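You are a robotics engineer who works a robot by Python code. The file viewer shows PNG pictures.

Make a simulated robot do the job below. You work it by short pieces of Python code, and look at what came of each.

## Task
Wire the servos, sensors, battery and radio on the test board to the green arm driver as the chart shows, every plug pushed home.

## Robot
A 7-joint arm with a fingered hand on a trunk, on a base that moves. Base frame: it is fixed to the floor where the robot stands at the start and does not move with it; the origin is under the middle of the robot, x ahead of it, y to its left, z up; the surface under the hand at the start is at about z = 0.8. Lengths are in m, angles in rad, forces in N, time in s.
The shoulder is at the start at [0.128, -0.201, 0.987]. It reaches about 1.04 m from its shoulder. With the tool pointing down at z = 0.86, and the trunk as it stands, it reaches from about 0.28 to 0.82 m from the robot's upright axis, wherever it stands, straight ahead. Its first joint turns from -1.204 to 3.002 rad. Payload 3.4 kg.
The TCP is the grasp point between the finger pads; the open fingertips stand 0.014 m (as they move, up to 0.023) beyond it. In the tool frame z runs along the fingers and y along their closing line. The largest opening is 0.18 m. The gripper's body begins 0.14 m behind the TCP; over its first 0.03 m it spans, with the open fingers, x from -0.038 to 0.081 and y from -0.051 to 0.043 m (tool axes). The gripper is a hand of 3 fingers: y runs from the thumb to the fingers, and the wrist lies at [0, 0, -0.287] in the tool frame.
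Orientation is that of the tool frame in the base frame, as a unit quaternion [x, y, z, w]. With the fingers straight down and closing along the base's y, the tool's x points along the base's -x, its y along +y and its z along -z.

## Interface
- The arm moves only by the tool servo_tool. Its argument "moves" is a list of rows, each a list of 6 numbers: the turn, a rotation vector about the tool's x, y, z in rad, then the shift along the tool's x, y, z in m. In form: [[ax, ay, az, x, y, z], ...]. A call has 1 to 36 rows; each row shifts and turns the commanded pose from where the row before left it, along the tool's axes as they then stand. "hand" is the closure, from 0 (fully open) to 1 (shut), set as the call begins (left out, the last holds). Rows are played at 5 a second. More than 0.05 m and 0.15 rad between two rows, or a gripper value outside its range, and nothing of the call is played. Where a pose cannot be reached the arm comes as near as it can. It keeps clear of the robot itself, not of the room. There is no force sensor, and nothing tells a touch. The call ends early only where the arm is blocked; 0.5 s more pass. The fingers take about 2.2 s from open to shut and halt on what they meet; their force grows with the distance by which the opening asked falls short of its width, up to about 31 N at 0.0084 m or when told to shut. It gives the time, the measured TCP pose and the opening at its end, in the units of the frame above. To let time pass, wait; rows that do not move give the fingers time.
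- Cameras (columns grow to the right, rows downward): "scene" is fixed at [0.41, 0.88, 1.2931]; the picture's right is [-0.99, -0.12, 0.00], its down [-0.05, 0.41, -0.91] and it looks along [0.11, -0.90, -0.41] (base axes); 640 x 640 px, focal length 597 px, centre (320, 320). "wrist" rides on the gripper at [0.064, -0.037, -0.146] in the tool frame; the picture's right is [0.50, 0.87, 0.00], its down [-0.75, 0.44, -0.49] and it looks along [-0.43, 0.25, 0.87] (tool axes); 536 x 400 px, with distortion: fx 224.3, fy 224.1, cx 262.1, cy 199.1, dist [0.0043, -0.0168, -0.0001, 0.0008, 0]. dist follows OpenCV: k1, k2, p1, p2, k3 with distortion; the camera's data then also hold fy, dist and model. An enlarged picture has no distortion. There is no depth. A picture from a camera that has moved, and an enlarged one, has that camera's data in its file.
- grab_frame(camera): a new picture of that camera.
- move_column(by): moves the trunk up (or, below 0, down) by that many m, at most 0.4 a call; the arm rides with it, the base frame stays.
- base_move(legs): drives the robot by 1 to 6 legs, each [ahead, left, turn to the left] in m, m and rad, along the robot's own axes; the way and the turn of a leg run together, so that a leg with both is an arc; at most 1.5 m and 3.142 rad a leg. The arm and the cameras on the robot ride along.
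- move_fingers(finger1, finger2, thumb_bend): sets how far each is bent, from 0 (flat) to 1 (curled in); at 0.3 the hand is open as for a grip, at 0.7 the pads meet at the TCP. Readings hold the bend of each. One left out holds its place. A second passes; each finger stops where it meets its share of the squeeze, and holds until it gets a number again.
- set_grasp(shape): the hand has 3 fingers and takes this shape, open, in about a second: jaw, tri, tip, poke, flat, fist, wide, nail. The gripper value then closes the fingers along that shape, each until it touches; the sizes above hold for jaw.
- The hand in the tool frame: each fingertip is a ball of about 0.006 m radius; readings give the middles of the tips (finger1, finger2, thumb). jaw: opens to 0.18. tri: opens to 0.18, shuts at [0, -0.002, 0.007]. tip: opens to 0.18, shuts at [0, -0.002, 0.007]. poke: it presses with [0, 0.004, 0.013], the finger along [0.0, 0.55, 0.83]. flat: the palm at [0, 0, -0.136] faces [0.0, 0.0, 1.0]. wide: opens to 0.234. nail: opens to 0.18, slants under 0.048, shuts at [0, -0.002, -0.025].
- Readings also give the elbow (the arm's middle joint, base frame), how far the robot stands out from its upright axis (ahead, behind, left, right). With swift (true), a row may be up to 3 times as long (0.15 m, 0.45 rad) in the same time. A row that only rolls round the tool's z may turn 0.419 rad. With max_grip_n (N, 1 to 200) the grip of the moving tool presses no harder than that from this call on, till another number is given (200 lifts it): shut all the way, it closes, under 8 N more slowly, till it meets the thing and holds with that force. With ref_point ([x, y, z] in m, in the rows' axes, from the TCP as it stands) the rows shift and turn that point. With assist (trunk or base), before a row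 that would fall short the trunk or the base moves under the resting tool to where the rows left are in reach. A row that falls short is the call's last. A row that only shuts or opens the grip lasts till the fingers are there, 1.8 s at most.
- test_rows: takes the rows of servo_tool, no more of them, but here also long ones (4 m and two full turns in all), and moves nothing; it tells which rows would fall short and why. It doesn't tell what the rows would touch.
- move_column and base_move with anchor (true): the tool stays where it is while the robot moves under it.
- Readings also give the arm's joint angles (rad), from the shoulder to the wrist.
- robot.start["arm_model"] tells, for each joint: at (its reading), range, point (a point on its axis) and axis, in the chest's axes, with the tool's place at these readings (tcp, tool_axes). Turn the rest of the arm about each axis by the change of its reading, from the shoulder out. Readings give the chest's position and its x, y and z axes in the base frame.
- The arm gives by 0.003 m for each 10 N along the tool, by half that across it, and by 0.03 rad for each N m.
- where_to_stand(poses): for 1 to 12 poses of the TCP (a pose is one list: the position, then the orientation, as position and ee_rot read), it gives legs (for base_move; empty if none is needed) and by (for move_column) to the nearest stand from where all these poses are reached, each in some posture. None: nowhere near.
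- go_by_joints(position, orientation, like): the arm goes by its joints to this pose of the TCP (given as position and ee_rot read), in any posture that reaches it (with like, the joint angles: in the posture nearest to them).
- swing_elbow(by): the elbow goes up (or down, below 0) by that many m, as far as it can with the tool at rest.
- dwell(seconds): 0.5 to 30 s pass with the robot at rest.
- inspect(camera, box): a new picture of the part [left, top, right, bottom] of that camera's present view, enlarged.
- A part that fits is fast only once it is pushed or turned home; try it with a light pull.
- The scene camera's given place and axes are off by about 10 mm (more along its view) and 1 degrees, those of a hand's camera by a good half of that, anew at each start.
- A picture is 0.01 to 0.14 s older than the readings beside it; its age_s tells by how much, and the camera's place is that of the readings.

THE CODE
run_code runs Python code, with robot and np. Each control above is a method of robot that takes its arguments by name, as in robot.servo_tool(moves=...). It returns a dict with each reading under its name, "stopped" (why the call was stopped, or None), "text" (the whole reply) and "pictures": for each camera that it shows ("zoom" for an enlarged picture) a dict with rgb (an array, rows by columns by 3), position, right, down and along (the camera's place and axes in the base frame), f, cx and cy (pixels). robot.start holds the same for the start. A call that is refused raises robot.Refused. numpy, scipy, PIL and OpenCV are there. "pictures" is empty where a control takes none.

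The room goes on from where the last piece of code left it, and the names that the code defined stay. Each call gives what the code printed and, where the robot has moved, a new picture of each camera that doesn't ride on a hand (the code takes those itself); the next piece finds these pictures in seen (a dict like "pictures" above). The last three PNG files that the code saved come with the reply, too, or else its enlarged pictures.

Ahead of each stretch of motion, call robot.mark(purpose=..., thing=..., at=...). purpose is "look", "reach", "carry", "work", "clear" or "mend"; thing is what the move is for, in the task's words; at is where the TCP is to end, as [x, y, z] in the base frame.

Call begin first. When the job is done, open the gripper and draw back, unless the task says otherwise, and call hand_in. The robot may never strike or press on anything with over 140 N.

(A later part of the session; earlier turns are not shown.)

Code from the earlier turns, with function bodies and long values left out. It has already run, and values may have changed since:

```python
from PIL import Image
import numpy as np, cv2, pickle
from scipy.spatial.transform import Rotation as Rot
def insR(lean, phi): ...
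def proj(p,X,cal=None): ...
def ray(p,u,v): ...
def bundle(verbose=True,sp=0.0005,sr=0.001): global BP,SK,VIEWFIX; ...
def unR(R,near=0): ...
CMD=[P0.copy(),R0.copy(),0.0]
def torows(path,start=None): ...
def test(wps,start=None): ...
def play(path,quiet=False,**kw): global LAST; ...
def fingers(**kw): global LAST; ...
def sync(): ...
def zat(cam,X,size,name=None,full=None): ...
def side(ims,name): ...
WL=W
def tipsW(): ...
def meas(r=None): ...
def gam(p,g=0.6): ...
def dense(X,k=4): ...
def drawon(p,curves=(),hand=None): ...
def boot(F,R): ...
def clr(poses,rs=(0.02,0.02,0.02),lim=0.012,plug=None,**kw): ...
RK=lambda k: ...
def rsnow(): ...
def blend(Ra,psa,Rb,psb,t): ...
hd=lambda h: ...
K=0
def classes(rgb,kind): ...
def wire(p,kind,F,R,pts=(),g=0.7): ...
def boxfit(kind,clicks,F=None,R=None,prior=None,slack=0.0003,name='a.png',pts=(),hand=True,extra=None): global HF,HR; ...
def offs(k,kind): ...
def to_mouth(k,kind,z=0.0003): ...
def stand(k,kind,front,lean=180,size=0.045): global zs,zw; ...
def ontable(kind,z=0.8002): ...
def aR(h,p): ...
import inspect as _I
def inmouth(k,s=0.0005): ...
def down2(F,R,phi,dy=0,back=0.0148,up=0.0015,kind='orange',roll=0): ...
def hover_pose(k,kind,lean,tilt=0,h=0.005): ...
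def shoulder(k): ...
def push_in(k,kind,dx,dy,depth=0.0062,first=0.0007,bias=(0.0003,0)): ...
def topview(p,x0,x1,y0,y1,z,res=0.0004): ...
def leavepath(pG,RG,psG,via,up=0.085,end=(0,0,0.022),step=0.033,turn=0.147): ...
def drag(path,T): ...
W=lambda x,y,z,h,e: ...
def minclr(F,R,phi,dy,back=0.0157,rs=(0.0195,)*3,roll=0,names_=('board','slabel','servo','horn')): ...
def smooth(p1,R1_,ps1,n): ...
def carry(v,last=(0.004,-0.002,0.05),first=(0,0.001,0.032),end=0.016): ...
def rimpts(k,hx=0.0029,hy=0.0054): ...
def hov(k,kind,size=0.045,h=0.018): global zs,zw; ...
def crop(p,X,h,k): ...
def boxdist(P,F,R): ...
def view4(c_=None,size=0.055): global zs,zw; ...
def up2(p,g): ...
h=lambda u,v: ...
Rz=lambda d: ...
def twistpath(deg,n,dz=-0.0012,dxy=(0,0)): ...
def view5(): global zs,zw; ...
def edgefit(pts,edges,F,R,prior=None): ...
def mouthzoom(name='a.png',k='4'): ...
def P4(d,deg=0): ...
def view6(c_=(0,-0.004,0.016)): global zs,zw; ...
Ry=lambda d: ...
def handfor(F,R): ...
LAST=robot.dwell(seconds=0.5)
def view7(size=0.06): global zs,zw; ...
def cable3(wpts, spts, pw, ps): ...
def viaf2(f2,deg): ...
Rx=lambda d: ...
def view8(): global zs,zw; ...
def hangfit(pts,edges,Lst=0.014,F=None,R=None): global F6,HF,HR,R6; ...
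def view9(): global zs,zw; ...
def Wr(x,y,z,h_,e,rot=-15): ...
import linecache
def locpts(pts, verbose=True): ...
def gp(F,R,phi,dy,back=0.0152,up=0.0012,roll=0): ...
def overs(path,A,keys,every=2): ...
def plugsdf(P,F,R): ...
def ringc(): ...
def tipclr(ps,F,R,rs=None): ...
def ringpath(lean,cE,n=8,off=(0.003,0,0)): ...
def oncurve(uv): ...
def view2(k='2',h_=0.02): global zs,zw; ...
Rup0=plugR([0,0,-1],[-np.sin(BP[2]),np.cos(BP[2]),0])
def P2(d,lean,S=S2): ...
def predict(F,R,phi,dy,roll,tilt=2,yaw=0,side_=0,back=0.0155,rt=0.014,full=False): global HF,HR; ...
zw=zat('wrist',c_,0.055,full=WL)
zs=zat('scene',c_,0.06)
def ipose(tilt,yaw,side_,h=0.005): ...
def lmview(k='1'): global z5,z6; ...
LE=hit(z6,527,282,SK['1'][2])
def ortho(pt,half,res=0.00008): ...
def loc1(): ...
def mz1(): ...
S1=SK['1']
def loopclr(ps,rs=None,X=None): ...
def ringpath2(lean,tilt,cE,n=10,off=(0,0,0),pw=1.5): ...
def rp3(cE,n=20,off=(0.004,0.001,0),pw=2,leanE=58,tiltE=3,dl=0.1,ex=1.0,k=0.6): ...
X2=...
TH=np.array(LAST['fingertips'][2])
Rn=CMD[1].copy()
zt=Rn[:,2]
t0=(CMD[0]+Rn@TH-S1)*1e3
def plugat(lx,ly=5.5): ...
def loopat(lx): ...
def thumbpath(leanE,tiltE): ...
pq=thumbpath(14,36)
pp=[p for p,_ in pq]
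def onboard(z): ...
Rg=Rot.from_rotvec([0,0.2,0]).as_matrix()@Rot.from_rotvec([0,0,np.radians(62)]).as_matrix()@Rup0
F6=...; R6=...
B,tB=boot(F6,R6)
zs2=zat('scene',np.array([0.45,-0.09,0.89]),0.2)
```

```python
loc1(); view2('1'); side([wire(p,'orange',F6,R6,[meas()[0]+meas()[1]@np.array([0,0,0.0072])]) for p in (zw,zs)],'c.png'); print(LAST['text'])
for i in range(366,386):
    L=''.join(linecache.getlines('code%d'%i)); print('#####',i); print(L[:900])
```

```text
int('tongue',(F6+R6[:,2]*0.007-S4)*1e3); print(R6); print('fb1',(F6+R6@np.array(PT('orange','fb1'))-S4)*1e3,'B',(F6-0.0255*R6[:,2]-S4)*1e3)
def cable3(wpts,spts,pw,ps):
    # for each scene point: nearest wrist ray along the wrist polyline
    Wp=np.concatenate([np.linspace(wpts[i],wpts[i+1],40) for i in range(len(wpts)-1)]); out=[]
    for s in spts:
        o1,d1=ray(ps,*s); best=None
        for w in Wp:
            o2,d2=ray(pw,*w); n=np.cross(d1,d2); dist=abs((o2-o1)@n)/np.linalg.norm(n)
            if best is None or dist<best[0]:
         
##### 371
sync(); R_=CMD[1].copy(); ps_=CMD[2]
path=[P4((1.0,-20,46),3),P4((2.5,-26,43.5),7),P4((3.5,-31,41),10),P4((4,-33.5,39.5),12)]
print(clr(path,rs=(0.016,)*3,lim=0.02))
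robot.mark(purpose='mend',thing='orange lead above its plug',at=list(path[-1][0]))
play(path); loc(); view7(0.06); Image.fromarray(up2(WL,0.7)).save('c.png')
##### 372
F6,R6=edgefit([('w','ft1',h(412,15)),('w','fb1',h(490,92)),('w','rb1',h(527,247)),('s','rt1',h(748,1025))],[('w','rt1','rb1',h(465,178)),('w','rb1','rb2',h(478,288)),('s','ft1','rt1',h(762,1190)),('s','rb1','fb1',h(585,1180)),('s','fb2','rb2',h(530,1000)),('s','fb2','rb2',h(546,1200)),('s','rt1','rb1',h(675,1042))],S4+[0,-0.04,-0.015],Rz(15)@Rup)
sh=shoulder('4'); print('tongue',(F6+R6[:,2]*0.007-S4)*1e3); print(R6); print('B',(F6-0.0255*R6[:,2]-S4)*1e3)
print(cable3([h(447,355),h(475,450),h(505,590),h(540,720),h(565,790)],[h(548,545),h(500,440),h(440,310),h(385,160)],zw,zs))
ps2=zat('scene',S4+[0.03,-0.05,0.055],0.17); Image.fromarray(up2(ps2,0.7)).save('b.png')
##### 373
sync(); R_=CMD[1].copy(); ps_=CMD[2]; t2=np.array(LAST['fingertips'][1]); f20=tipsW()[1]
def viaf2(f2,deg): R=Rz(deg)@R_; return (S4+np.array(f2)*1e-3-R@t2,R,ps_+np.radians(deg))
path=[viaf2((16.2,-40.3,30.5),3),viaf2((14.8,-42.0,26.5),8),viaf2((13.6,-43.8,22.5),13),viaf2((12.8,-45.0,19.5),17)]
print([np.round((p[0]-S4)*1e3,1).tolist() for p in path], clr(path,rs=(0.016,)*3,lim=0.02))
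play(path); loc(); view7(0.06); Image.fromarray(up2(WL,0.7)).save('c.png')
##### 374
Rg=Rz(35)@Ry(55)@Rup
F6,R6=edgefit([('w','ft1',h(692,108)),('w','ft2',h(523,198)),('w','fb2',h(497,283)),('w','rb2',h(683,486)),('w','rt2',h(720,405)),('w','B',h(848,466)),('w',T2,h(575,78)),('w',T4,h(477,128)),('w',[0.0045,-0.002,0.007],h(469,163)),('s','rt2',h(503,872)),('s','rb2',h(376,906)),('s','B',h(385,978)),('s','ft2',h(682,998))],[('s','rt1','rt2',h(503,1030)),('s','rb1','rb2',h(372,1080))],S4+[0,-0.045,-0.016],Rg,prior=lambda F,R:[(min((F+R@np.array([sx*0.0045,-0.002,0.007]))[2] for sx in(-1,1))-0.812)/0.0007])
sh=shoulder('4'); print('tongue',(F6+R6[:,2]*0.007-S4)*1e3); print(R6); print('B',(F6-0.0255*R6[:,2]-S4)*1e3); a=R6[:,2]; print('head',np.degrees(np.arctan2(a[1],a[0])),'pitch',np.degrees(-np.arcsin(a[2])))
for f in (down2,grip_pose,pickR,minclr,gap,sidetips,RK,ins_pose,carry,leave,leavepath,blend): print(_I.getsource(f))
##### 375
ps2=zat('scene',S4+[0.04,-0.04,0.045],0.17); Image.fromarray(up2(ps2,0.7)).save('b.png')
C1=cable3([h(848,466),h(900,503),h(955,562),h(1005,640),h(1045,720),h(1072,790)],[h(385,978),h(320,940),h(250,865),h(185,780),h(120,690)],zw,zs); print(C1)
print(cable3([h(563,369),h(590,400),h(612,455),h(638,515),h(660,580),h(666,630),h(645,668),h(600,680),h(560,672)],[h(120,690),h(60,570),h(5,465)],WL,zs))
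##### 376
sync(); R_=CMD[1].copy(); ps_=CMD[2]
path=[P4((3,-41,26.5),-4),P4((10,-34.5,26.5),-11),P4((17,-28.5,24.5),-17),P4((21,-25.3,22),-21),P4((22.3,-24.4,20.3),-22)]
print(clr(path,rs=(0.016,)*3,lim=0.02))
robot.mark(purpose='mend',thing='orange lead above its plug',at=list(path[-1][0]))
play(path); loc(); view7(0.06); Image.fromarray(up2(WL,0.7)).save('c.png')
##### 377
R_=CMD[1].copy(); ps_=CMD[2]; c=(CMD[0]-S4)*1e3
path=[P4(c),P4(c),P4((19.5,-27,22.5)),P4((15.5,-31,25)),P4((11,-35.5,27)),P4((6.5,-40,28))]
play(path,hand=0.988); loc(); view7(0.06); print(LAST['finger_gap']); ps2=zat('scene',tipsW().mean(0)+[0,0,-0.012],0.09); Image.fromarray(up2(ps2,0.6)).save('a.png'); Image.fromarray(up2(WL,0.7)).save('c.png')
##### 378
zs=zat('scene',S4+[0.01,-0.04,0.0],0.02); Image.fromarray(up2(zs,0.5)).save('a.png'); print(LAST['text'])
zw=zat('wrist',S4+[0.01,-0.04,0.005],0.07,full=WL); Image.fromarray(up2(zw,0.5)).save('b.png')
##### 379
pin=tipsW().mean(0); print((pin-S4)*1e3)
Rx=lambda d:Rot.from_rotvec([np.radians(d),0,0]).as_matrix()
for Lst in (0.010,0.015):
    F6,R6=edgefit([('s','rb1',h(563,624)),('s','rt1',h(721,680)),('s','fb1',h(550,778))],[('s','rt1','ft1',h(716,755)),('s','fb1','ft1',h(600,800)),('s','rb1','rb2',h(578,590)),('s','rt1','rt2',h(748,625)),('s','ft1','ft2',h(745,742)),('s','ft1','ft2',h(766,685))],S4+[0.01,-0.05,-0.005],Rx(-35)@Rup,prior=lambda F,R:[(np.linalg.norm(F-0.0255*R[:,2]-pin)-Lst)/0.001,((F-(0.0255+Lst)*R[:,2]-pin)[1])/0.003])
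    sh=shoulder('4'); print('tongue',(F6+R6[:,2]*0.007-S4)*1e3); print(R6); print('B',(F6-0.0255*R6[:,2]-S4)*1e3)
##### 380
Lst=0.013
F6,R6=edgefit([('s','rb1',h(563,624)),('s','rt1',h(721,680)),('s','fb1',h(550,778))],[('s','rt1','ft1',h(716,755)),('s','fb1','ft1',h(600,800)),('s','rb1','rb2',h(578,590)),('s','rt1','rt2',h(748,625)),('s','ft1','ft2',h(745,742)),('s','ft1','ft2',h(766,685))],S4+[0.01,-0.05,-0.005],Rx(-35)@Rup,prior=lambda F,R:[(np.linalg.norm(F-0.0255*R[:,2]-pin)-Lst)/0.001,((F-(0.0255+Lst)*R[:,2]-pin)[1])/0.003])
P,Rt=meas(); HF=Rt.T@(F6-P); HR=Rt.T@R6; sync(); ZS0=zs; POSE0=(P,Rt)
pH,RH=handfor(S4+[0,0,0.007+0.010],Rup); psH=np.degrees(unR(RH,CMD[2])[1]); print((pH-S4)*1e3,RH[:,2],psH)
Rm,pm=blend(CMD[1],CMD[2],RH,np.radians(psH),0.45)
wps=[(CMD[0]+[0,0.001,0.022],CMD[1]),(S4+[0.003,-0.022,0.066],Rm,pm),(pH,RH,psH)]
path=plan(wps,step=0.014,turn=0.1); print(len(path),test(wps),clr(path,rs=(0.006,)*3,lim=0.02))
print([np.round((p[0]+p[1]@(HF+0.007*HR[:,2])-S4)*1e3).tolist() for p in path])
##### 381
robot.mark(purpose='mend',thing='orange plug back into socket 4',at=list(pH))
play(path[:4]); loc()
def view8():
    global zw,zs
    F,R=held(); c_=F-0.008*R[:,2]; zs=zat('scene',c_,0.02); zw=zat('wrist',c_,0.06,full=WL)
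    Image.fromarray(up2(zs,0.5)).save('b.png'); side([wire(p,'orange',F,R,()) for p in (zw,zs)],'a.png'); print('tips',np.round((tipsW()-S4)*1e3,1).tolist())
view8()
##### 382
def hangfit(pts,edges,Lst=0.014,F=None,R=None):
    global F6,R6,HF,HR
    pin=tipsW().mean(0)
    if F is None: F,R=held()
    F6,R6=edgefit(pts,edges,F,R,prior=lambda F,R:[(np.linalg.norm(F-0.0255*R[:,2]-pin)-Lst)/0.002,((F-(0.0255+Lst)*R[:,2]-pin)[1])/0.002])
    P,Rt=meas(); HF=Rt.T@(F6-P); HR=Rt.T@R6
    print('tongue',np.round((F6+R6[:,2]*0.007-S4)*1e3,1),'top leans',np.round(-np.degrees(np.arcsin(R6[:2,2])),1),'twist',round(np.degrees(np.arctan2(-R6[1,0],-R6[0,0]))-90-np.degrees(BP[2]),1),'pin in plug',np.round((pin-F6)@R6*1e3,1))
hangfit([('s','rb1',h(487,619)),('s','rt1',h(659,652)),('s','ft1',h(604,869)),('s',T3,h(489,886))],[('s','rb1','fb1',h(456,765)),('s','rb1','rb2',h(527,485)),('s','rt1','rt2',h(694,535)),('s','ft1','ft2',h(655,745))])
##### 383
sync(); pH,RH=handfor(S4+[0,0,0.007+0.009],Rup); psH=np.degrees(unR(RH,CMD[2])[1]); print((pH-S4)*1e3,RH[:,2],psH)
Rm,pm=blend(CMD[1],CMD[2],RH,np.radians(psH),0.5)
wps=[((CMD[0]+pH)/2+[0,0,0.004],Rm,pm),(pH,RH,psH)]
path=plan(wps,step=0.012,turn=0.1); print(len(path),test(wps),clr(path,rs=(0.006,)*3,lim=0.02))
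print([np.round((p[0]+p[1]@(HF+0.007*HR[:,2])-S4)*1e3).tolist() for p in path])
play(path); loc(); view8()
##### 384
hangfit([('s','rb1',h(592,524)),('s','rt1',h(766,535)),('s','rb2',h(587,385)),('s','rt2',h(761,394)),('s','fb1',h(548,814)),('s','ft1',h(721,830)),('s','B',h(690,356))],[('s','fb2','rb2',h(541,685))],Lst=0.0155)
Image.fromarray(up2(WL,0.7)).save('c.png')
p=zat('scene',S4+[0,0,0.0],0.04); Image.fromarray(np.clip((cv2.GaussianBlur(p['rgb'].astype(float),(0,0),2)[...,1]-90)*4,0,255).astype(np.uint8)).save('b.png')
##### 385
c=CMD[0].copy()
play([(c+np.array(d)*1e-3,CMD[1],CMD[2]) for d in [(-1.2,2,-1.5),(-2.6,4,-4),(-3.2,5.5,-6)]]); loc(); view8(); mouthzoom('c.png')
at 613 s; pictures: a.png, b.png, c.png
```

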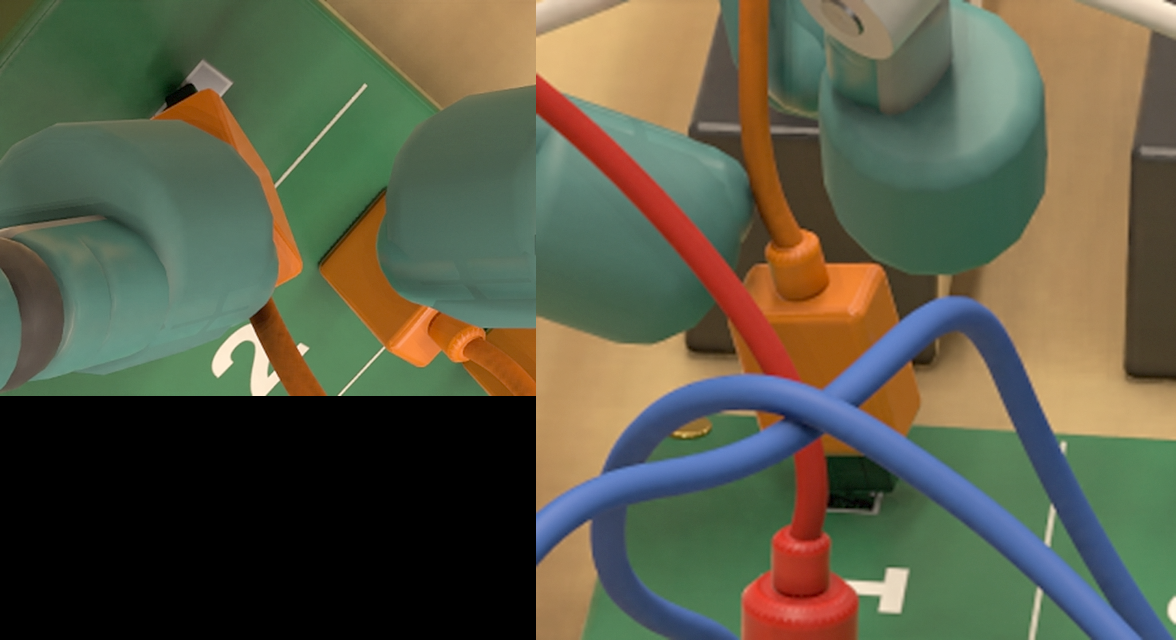

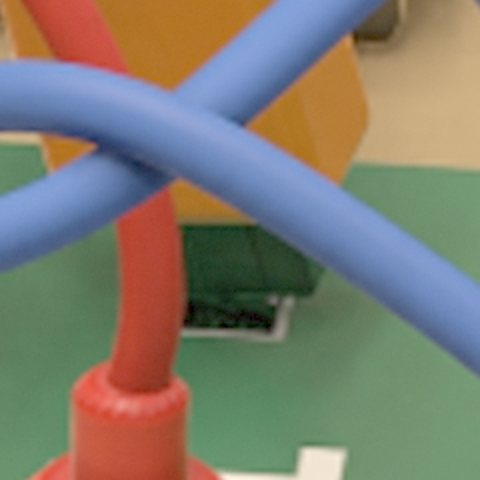

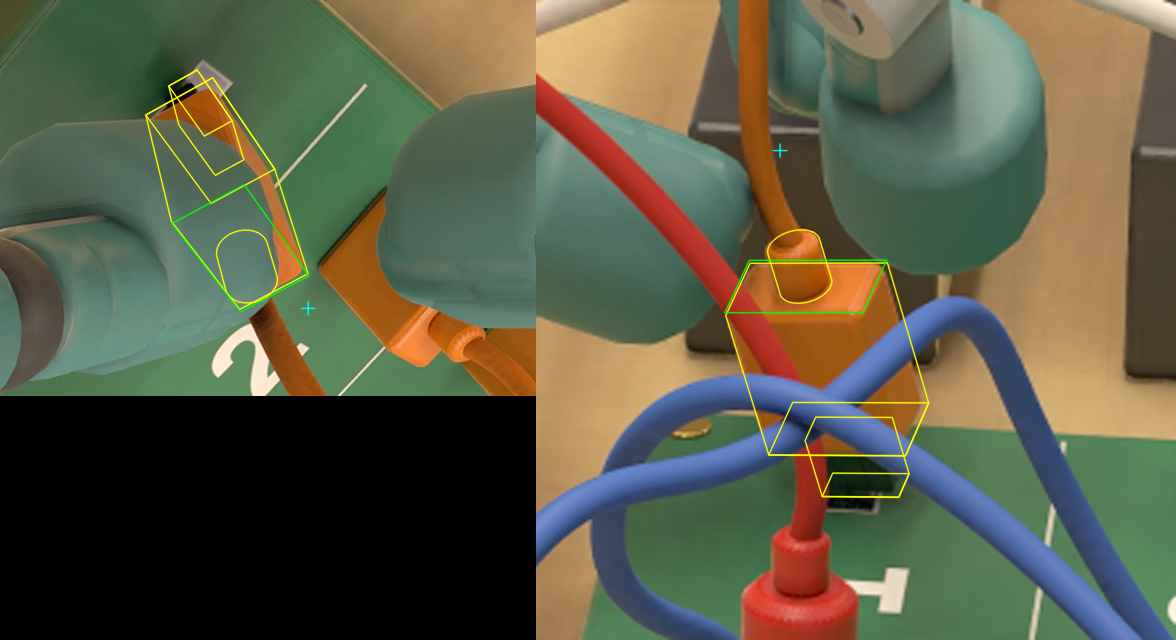

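```python
zwb=zat('wrist',S1+[0.011,0.007,0.043],0.04,full=WL); zsb=zat('scene',S1+[0.011,0.007,0.045],0.056)
def centers(p,rows,x0,x1):
    m=classes(p['rgb'],'orange')[1]>0.5; out=[]
    for v in rows:
        u=np.where(m[v,x0:x1])[0]
        if len(u): g=np.split(u,np.where(np.diff(u)>3)[0]+1); out.append((v,[(int(x0+a.mean()),len(a)) for a in g]))
    return out
print(centers(zwb,range(200,396,25),100,536)); print(centers(zsb,range(160,440,30),250,420))
side([gam(zwb,0.6)['rgb'],gam(zsb,0.6)['rgb']],'a.png')
```

```text
[(200, [(267, 43), (471, 129)]), (225, [(280, 45), (458, 44), (518, 34)]), (250, [(295, 47), (534, 3)]), (275, [(310, 49)]), (300, [(327, 51)]), (325, [(346, 53)]), (350, [(367, 57)]), (375, [(390, 61)])]
[(160, [(321, 28)]), (190, [(321, 28)]), (220, [(321, 27)]), (250, [(320, 28)]), (280, [(320, 28)]), (310, [(322, 28)]), (340, [(327, 31)]), (370, [(334, 31)]), (400, [(253, 3), (345, 34)]), (430, [(279, 3), (361, 56)])]
at 613 s; pictures: a.png
```

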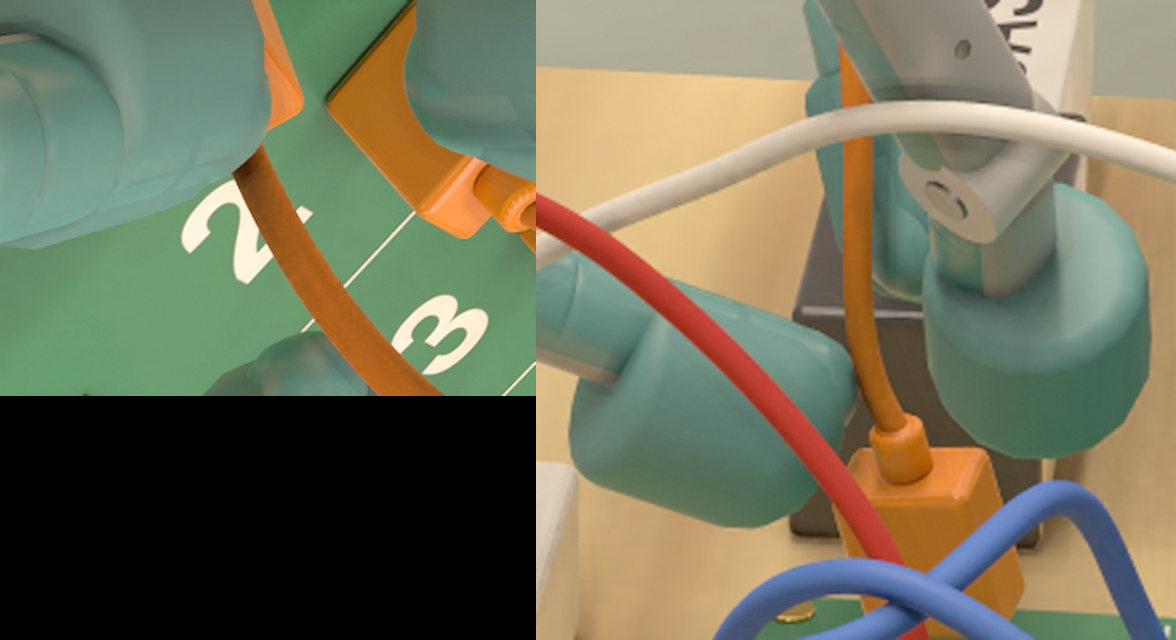

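```python
wc=np.array([(228,110),(238,140),(249,165),(267,200),(280,225),(295,250),(310,275),(327,300),(346,325),(367,350),(390,375),(411,395)],float); wd=np.concatenate([np.linspace(wc[i],wc[i+1],20) for i in range(len(wc)-1)])
P,Rt=meas(); print(np.array(LAST['fingertips'])*1e3)
for uv in [(356,420),(345,400),(334,370),(327,340),(322,310),(320,280),(320,250),(321,220),(321,160)]:
    o,d=ray(zsb,*uv); t0_=(S1[1]-o[1])/d[1]; Q_=o+d*(t0_+np.linspace(-0.03,0.03,600))[:,None]; D=np.linalg.norm(proj(zwb,Q_)[:,None]-wd[None],axis=2).min(1); q=Q_[D.argmin()]
    print(uv,np.round((q-S1)*1e3,1),'tool',np.round((q-P)@Rt*1e3,1),'to thumb',round(np.linalg.norm(q-tipsW()[2])*1e3,1),round(D.min(),1),proj(zwb,q).round())
print([np.round(proj(zwb,t)) for t in tipsW()],[np.round(proj(zsb,t)) for t in tipsW()])
```

```text
[[ 13.2   8.7   6.6]
 [-19.1  10.5   7.4]
 [  0.8 -11.2   6.9]]
(356, 420) [ 7.3  6.8 33.2] tool [-4.  -4.6 14.1] to thumb 10.9 0.2 [237. 135.]
(345, 400) [ 8.5  6.8 35.5] tool [-3.7 -4.2 11.6] to thumb 9.5 0.5 [242. 148.]
(334, 370) [ 9.7  7.2 39.1] tool [-3.7 -3.1  7.9] to thumb 9.3 0.8 [253. 174.]
(327, 340) [10.5  7.5 42.7] tool [-3.8 -1.7  4.5] to thumb 10.8 0.2 [268. 203.]
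(322, 310) [11.1  7.8 46.3] tool [-4.  -0.1  1.2] to thumb 13.4 0.6 [285. 234.]
(320, 280) [11.3  8.2 50. ] tool [-4.3  1.7 -2. ] to thumb 16.5 0.6 [305. 267.]
(320, 250) [11.4  8.4 53.5] tool [-4.4  3.7 -4.9] to thumb 19.8 0.7 [327. 300.]
(321, 220) [11.3  8.5 57. ] tool [-4.5  5.8 -7.8] to thumb 23.1 0.6 [352. 332.]
(321, 160) [11.5  8.1 63.7] tool [ -4.    9.7 -13.2] to thumb 29.4 0.7 [405. 388.]
[array([500.,  77.]), array([305., 399.]), array([189.,  85.])] [array([389., 236.]), array([461., 351.]), array([261., 390.])]
at 613 s; pictures: none, as the robot has not moved
```

```python
robot.mark(purpose='mend',thing='orange lead above its plug at socket 1',at=(meas()[0]+meas()[1]@[-0.0036,-0.0008,0]).tolist())
sync(); c=CMD[0].copy(); R_=CMD[1].copy(); ps_=CMD[2]; p0=c.copy()
play([(c+R_@np.array(d)*1e-3,R_,ps_) for d in [(-1.6,-0.6,0),(-3.4,-0.8,0)]]); loc1(); print('moved tool',(meas()[0]-p0)@R_*1e3)
def cablenow():
    global zwb,zsb
    P,Rt=meas(); pin=P+Rt@[0,0,0.007]; zwb=zat('wrist',pin,0.04,full=WL); zsb=zat('scene',pin,0.056)
    side([drawon(gam(zwb,0.6),[[pin]]),drawon(gam(zsb,0.6),[[pin]])],'c.png')
    print(centers(zwb,range(175,396,25),100,536)); print(centers(zsb,range(200,420,30),250,420))
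view2('1'); cablenow()
```

```text
t 613.7 stop None p [ 0.4748 -0.0601  0.8803] err mm [-1.6 -1.2 -1. ] (read [-0.2 -1.1  0.2] ) mrad [ 1.3  1.1 -0.3] q [ 2.28  0.13 -2.12  0.74 -0.6   2.    0.71]
   bend [0.66, 0.63, 0.68] tips [[13.2, 8.7, 6.6], [-19.1, 10.5, 7.4], [0.8, -11.2, 6.9]]
no landmarks
  n 0 true err mm [-1.6 -1.2 -1. ] front above [-0.3  6.9 27.9]
LE 0.99 [0.5 0.2]; LE2 0.31 [4.  0.7]; DG 0.6 [ 2.8 -3. ]; fix [ 0.2  0.1 -0.  -0.1  0.5  0.1] [0.01 0.  ] true err [-1.8 -1.3 -0.8]
moved tool [-2.583   0.4249  1.8939]
tips [[3.2, -9.2, 45.8], [-6.5, 21.7, 46.1], [15.7, 6.7, 33.9]] tcp [10.6  6.3 46.1]
[(175, [(365, 57)]), (200, [(207, 21), (406, 95)]), (225, [(207, 41), (458, 155)]), (250, [(217, 43), (432, 35), (507, 56)]), (275, [(229, 45), (521, 29)]), (300, [(241, 46), (532, 6)]), (325, [(255, 48)]), (350, [(270, 50)]), (375, [(287, 53)])]
[(200, [(288, 27)]), (230, [(286, 28)]), (260, [(285, 29)]), (290, [(285, 30)]), (320, [(289, 31)]), (350, [(295, 30)]), (380, [(306, 33)]), (410, [(323, 57)])]
at 614 s; pictures: scene, a.png, b.png, c.png
```

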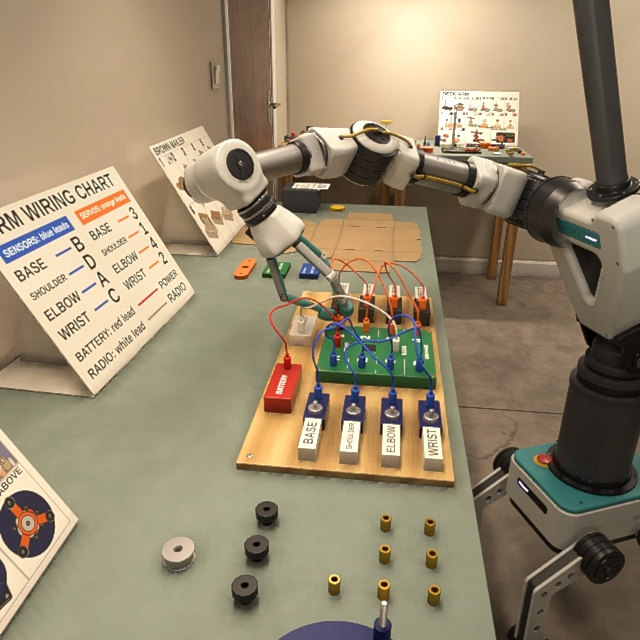

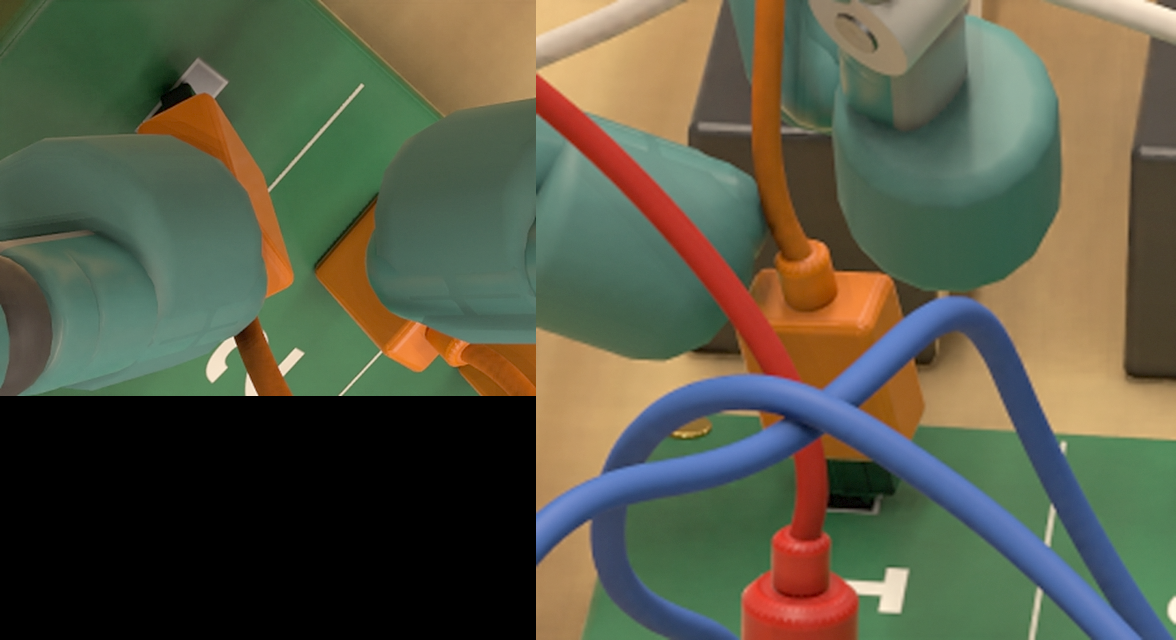

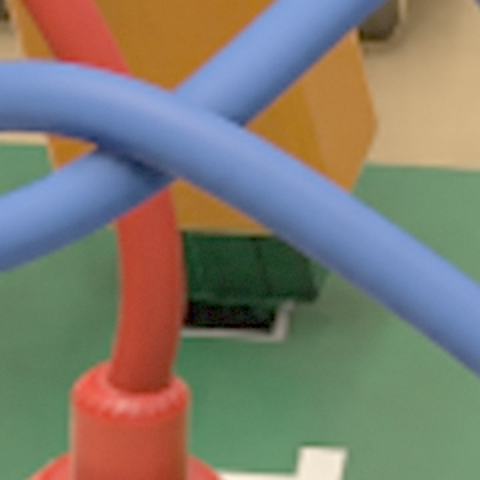

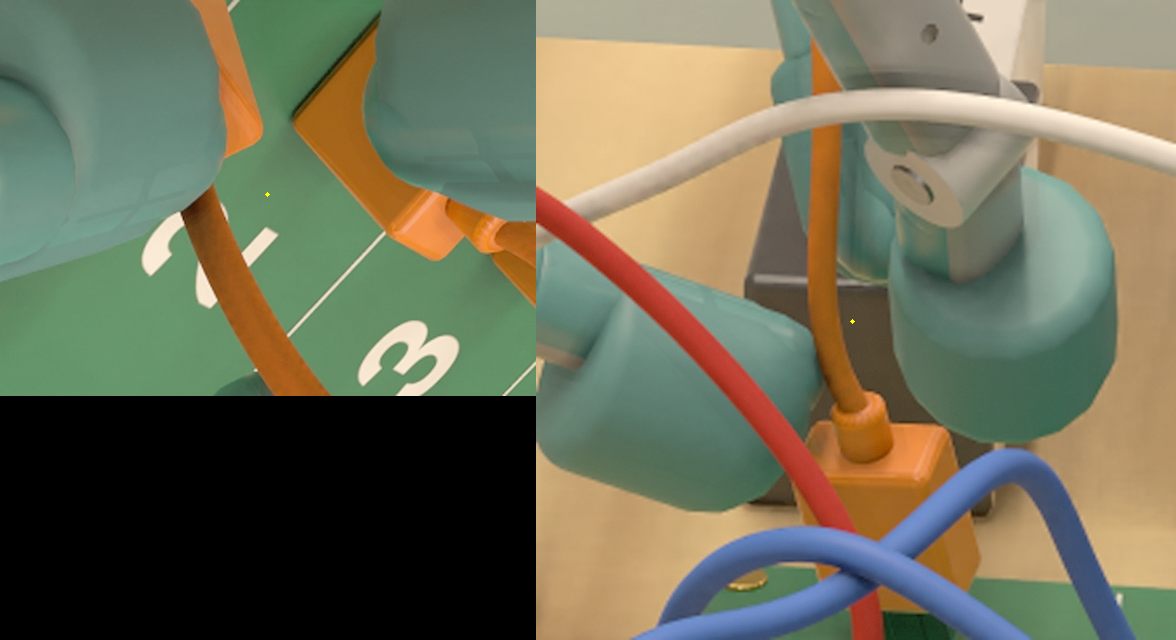

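```python
fingers(finger1=0.699,finger2=0.703,thumb_bend=0.695); loc1(); view2('1'); cablenow()
T=np.array(LAST['fingertips']); print([round(np.linalg.norm(T[i]-T[j])*1e3,1) for i,j in ((0,1),(0,2),(1,2))])
```

```text
t 614.5 stop None p [ 0.4749 -0.0599  0.8804] err mm [-1.5 -1.  -0.9] (read [-0.1 -1.   0.2] ) mrad [ 1.1  1.2 -0.3] q [ 2.28  0.13 -2.12  0.73 -0.6   2.    0.71]
   bend [0.69, 0.69, 0.68] tips [[7.5, 4.9, 6.2], [-7.0, 4.5, 8.3], [0.0, -8.7, 7.1]]
no landmarks
  n 0 true err mm [-1.5 -1.  -0.9] front above [-0.2  7.1 28. ]
LE 0.99 [ 0.4 -0.1]; LE2 0.55 [1.5 0.7]; DG 0.58 [ 0.2 -3. ]; fix [ 0.1  0.1  0.  -0.3  0.2  0.1] [0.   0.01] true err [-1.7 -0.9 -0.7]
tips [[5.2, -2.5, 44.0], [0.8, 11.4, 42.0], [13.6, 7.3, 35.3]] tcp [10.7  6.7 46.1]
[(200, [(231, 14)]), (225, [(231, 47)]), (250, [(245, 50)]), (275, [(262, 52), (524, 23)]), (300, [(281, 55)]), (325, [(301, 56)]), (350, [(324, 59)]), (375, [(349, 63)])]
[(200, [(286, 12)]), (230, [(288, 16)]), (260, [(285, 7)]), (290, [(284, 4)]), (410, [(250, 1), (313, 8)])]
[np.float64(14.7), np.float64(15.6), np.float64(15.0)]
at 615 s; pictures: scene, a.png, b.png, c.png
```

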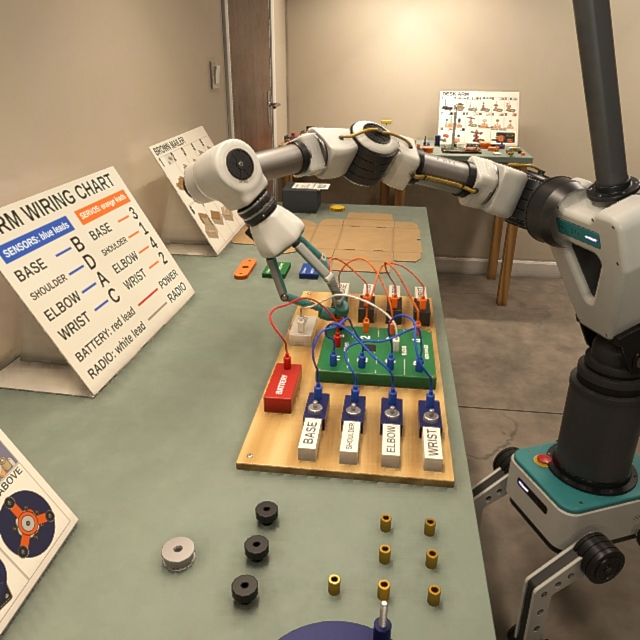

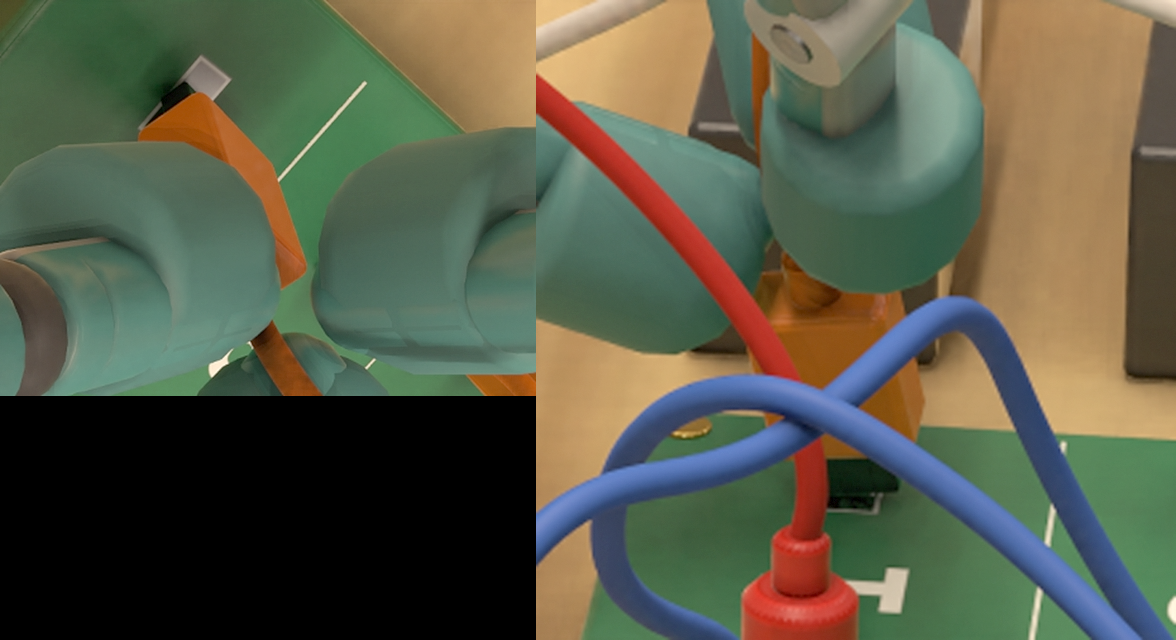

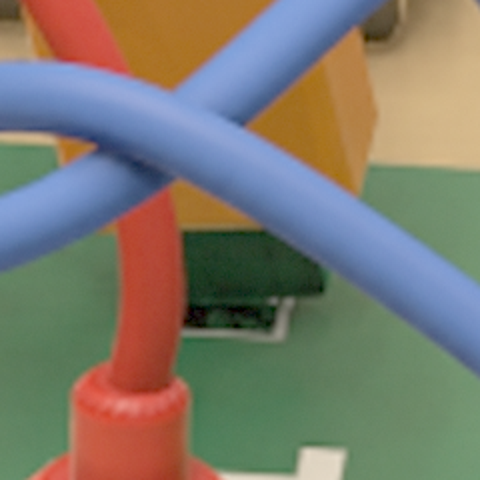

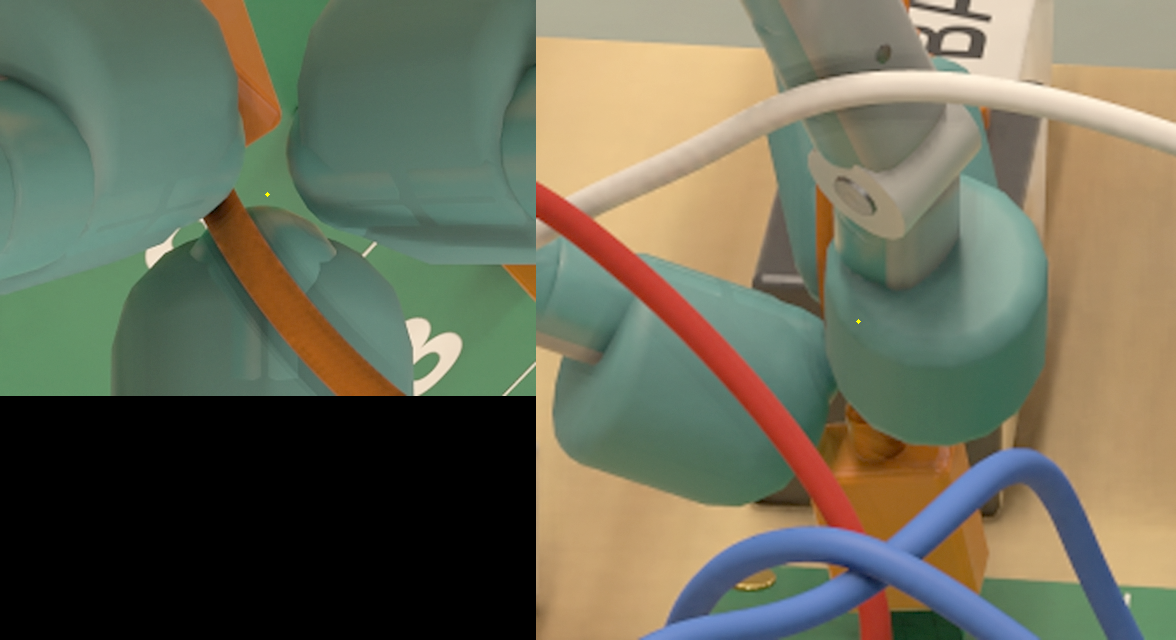

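```python
def view1(h_=0.015,dx=0.002,dy=0.003,box=None):
    global zw,zs
    c_=S1+[dx,dy,h_]; zs=zat('scene',c_,0.02); zw=zat('wrist',c_,0.042,full=WL)
    Image.fromarray(up2(zs,0.55)[260:1020,260:1020]).save('a.png'); Image.fromarray(up2(zw,0.55)).save('b.png'); print('tips',np.round((tipsW()-S1)*1e3,1).tolist(),'tcp',np.round((meas()[0]-S1)*1e3,1))
hs_=lambda u,v:((u+260)/2,(v+260)/2)
view1(); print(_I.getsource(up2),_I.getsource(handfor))
```

```text
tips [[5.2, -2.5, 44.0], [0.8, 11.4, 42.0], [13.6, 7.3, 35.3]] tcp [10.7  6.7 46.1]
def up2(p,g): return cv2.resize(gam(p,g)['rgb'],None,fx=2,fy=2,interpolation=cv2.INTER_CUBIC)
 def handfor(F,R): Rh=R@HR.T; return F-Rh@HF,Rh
at 615 s; pictures: a.png, b.png
```

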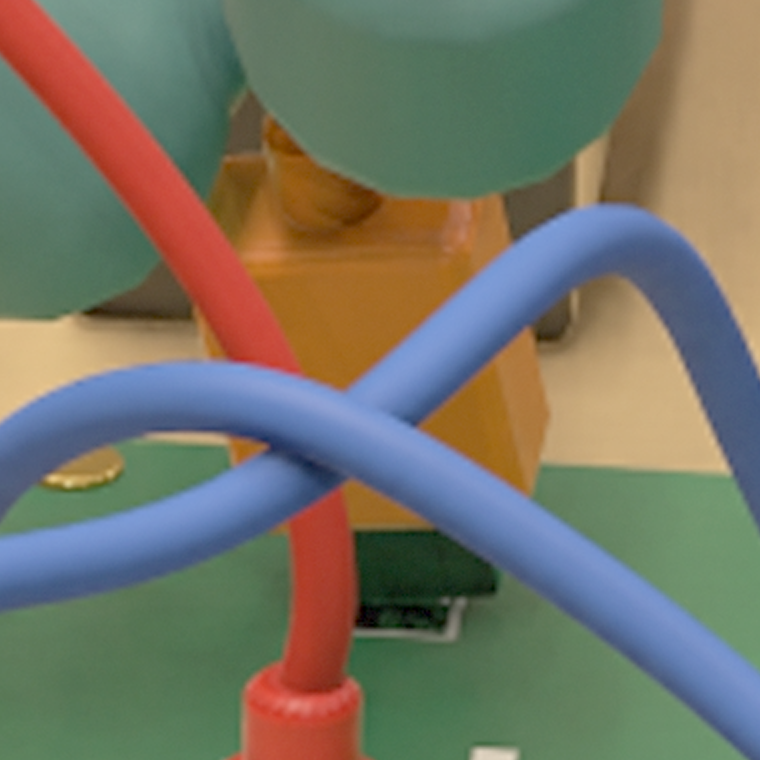

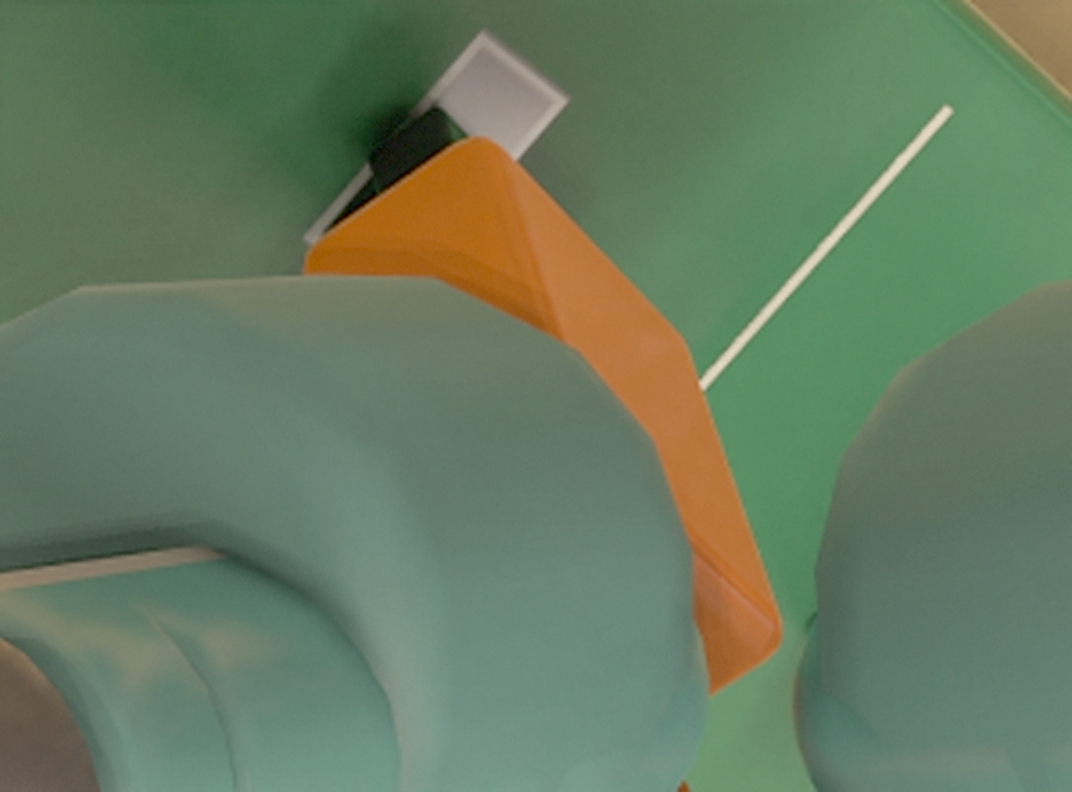

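```python
def rep1(F,R):
    tw=(np.degrees(np.arctan2(R[1,0],R[0,0])-np.pi/2-BP[2])+45)%360-45
    print('front',np.round((F-S1)*1e3,1),'tongue',np.round((F+0.0075*R[:,2]-S1)*1e3,1),'top leans',np.round(-np.degrees(np.arcsin(R[:2,2])),1),'twist',round(tw,1),'boot',np.round((F-0.026*R[:,2]-S1)*1e3,1))
    print('  corners',np.round((F+np.array([[sx*0.0045,sy*0.002,0.0075] for sx in(-1,1) for sy in(-1,1)])@R.T-S1)*1e3,1).tolist())
Q=rimpts('1',0.0032,0.0057); print(np.round(proj(zw,Q)*2))
locpts([(zw,Q[0],h(300,240)),(zw,Q[2],h(483,30)),(zw,Q[3],h(572,99)),(zw,LE,h(950,108))][1:]+[(zw,Q[1],h(303,239))])
F6,R6=boxfit('orange',[('w','fb1',h(482,135)),('w','ft1',h(300,258)),('w','fb2',h(688,340)),('w','rb2',h(782,638)),('w',[-0.0045,-0.002,0.0073],h(436,105)),('s','rt2',hs_(465,254)),('s','rb1',hs_(224,155)),('s','fb2',hs_(551,418)),('s',[0.0045,0.002,0.0073],hs_(496,595))],F=F6,R=R6,hand=False,name='c.png')
rep1(F6,R6); P,Rt=meas(); HF=Rt.T@(F6-P); HR=Rt.T@R6; T=np.array(LAST['fingertips']); PIN=(T[1]+T[2])/2; print('pin in plug',(P+Rt@PIN-F6)@R6*1e3,'angle to tool z',np.degrees(np.arccos(HR[2,2])),HR[:,2])
```

```text
[[394. 298.]
 [303. 236.]
 [481.  28.]
 [569.  97.]]
fix [ 0.1 -0.1  0.4 -1.4 -0.7  1.8] [ 0.02 -0.08 -0.04 -0.11 -0.09  0.32  0.11 -0.12] true err [-1.9 -0.8 -1.1]
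res mm [0.5 0.5 0.3 1.1 0.6 0.5 0.4 0.1 0.4] off [ 0.  -0.   0.1] F [ 0.4642 -0.0648  0.8421] head -123.3 pitch 72.2 x [-0.983  0.12   0.141]
front [0.3 1.7 7.6] tongue [-1.  -0.2  0.5] top leans [ 9.7 14.8] twist 84.4 boot [ 4.6  8.4 32.4]
  corners [[3.3, -2.7, 0.4], [3.6, 1.2, -0.7], [-5.6, -1.6, 1.7], [-5.3, 2.2, 0.6]]
pin in plug [ -1.3237  -0.3537 -32.2749] angle to tool z 25.254895272983198 [ 0.204  -0.3746  0.9044]
at 615 s; pictures: c.png
```

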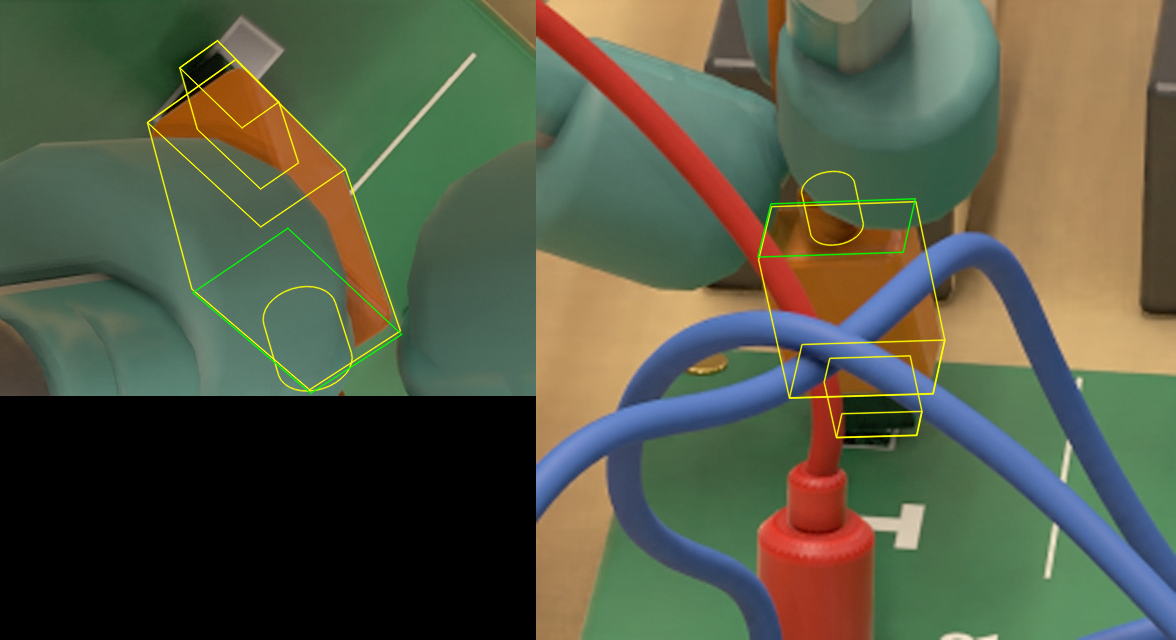

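```python
Rup180=Rot.from_rotvec([0,0,np.pi]).as_matrix()@Rup0
def twpath(F0,R0,tipE,RE,n=16,lift=0.004):
    tip0=F0+0.0075*R0[:,2]; out=[]; ps=CMD[2]; D=Rot.from_matrix(RE@R0.T).as_rotvec()
    for t in np.arange(1,n+1)/n:
        s=t-0.5*np.sin(2*np.pi*t)/(2*np.pi); R=Rot.from_rotvec(D*s).as_matrix()@R0; tip=tip0+(tipE-tip0)*s; tip[2]=tip0[2]+(tipE[2]-tip0[2])*min(1,t*n/2.5)
        p,Rh=handfor(tip-0.0075*R[:,2],R); ps=unR(Rh,ps)[1]; out.append((p,Rh,ps))
    return out
sync(); pp=twpath(F6,R6,S1+[0,0,0.0045],Rup180,n=18)
print(np.degrees(pp[-1][2]),pp[-1][1][:,2],(pp[-1][0]-S1)*1e3,np.linalg.norm(np.array(torows(pp))[:,:3],axis=1).max())
print(clr(pp,rs=rsnow(),lim=0.03)); print(clr([(pp[-1][0]-[0,0,0.008],pp[-1][1])],rs=rsnow(),lim=0.03)); print(test([(p[0],p[1],np.degrees(p[2])) for p in pp[2::3]]+[(pp[-1][0]-[0,0,0.01],pp[-1][1],np.degrees(pp[-1][2]))]))
for lx in (0,10): print([loopclr(p,X=loopat(lx))[0] for p in pp[::2]+[pp[-1]]])
```

```text
202.17414251270623 [-0.0476 -0.424  -0.9044] [ 4.7871  3.9725 51.3102] 0.13831037620329384
{'plug radio': (20.2, 'f2.1', 0), 'lead red': (-7.6, 'f2.1', 10), 'lead white': (-6.5, 'f1.1', 4), 'plug POWER': (28.4, 'f2.1', 11), 'lead o4': (28.5, 'f1.1', 13), 'lead o1': (25.5, 'f1.1', 17)}
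{'driver': (27.5, 'f2.0', 0), 'plug POWER': (26.1, 'f2.1', 0), 'lead red': (11.4, 'f2.1', 0), 'lead white': (-0.6, 'f0.1', 0), 'lead o1': (24.8, 'f1.1', 0), 'lead o4': (28.8, 'f1.1', 0)}
(5, 'would fall short: row 2 (row 2: joint 3, 6 at its end (1 is at the shoulder); short by 0.002 m and 0.279 rad; another posture of the arm reaches the last pose; with assist the robot looks for a place from which the rows are in reach)')
[5.4, 6.4, 6.4, 6.4, 6.3, 6.0, 5.8, 5.5, 5.4, 5.3]
[5.4, 6.4, 6.4, 6.4, 6.3, 6.0, 5.8, 5.5, 5.4, 5.3]
at 615 s; pictures: scene
```

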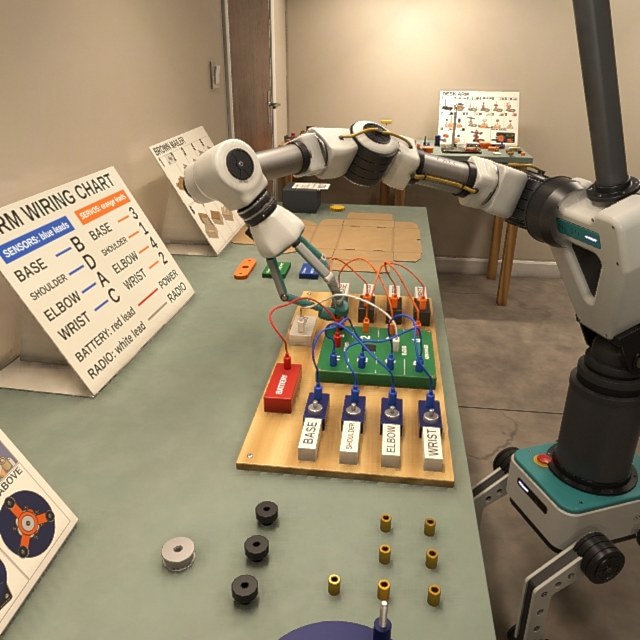

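```python
def posefor(tip,lx,ly,tw):
    R=Rot.from_rotvec(np.radians([-ly,lx,0])).as_matrix()@Rot.from_rotvec([0,0,np.radians(tw)]).as_matrix()@Rup0
    return handfor(S1+np.array(tip)*1e-3-0.0075*R[:,2],R)
def tw2(lxE,lyE,n=18,mid=(-6,-8),tipE=(0,0,4.5)):
    out=[]; ps=CMD[2]; tip0=(F6+0.0075*R6[:,2]-S1)*1e3
    R0n=Rot.from_rotvec(np.radians([-14.8,9.7,0])).as_matrix()@Rot.from_rotvec([0,0,np.radians(83.2)]).as_matrix()@Rup0; dR=Rot.from_matrix(R6@R0n.T).as_rotvec()
    for t in np.arange(1,n+1)/n:
        s=t-0.5*np.sin(2*np.pi*t)/(2*np.pi); u=1-(1-s)**1.8; b=np.sin(np.pi*s)
        tip=tip0+(np.array(tipE)-tip0)*s; tip[2]=tip0[2]+(tipE[2]-tip0[2])*min(1,t*n/2.5)
        R=Rot.from_rotvec(dR*(1-s)).as_matrix()@Rot.from_rotvec(np.radians([-(14.8+(lyE-14.8)*u+mid[1]*b),9.7+(lxE-9.7)*u+mid[0]*b,0])).as_matrix()@Rot.from_rotvec([0,0,np.radians(83.2+96.8*s)]).as_matrix()@Rup0
        p,Rh=handfor(S1+tip*1e-3-0.0075*R[:,2],R); ps=unR(Rh,ps)[1]; out.append((p,Rh,ps))
    return out
for lxE,lyE,mid in [(0,0,(-8,-10)),(0,-5,(-6,-6)),(0,-8,(-5,-4)),(-3,-8,(-5,-4)),(0,-12,(-4,-2)),(0,-12,(0,0))]:
    pp=tw2(lxE,lyE,mid=mid); ex=pp+[(pp[-1][0]-[0,0,0.01],pp[-1][1],pp[-1][2])]
    print(lxE,lyE,mid,np.linalg.norm(np.array(torows(pp))[:,:3],axis=1).max().round(3),robot.test_rows(moves=torows(ex))['text'].split('\n')[0][:150])
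```

```text
0 0 (-8, -10) 0.141 every row is in reach
0 -5 (-6, -6) 0.142 every row is in reach
0 -8 (-5, -4) 0.143 every row is in reach
-3 -8 (-5, -4) 0.144 every row is in reach
0 -12 (-4, -2) 0.145 every row is in reach
0 -12 (0, 0) 0.146 every row is in reach
at 615 s; pictures: scene
```

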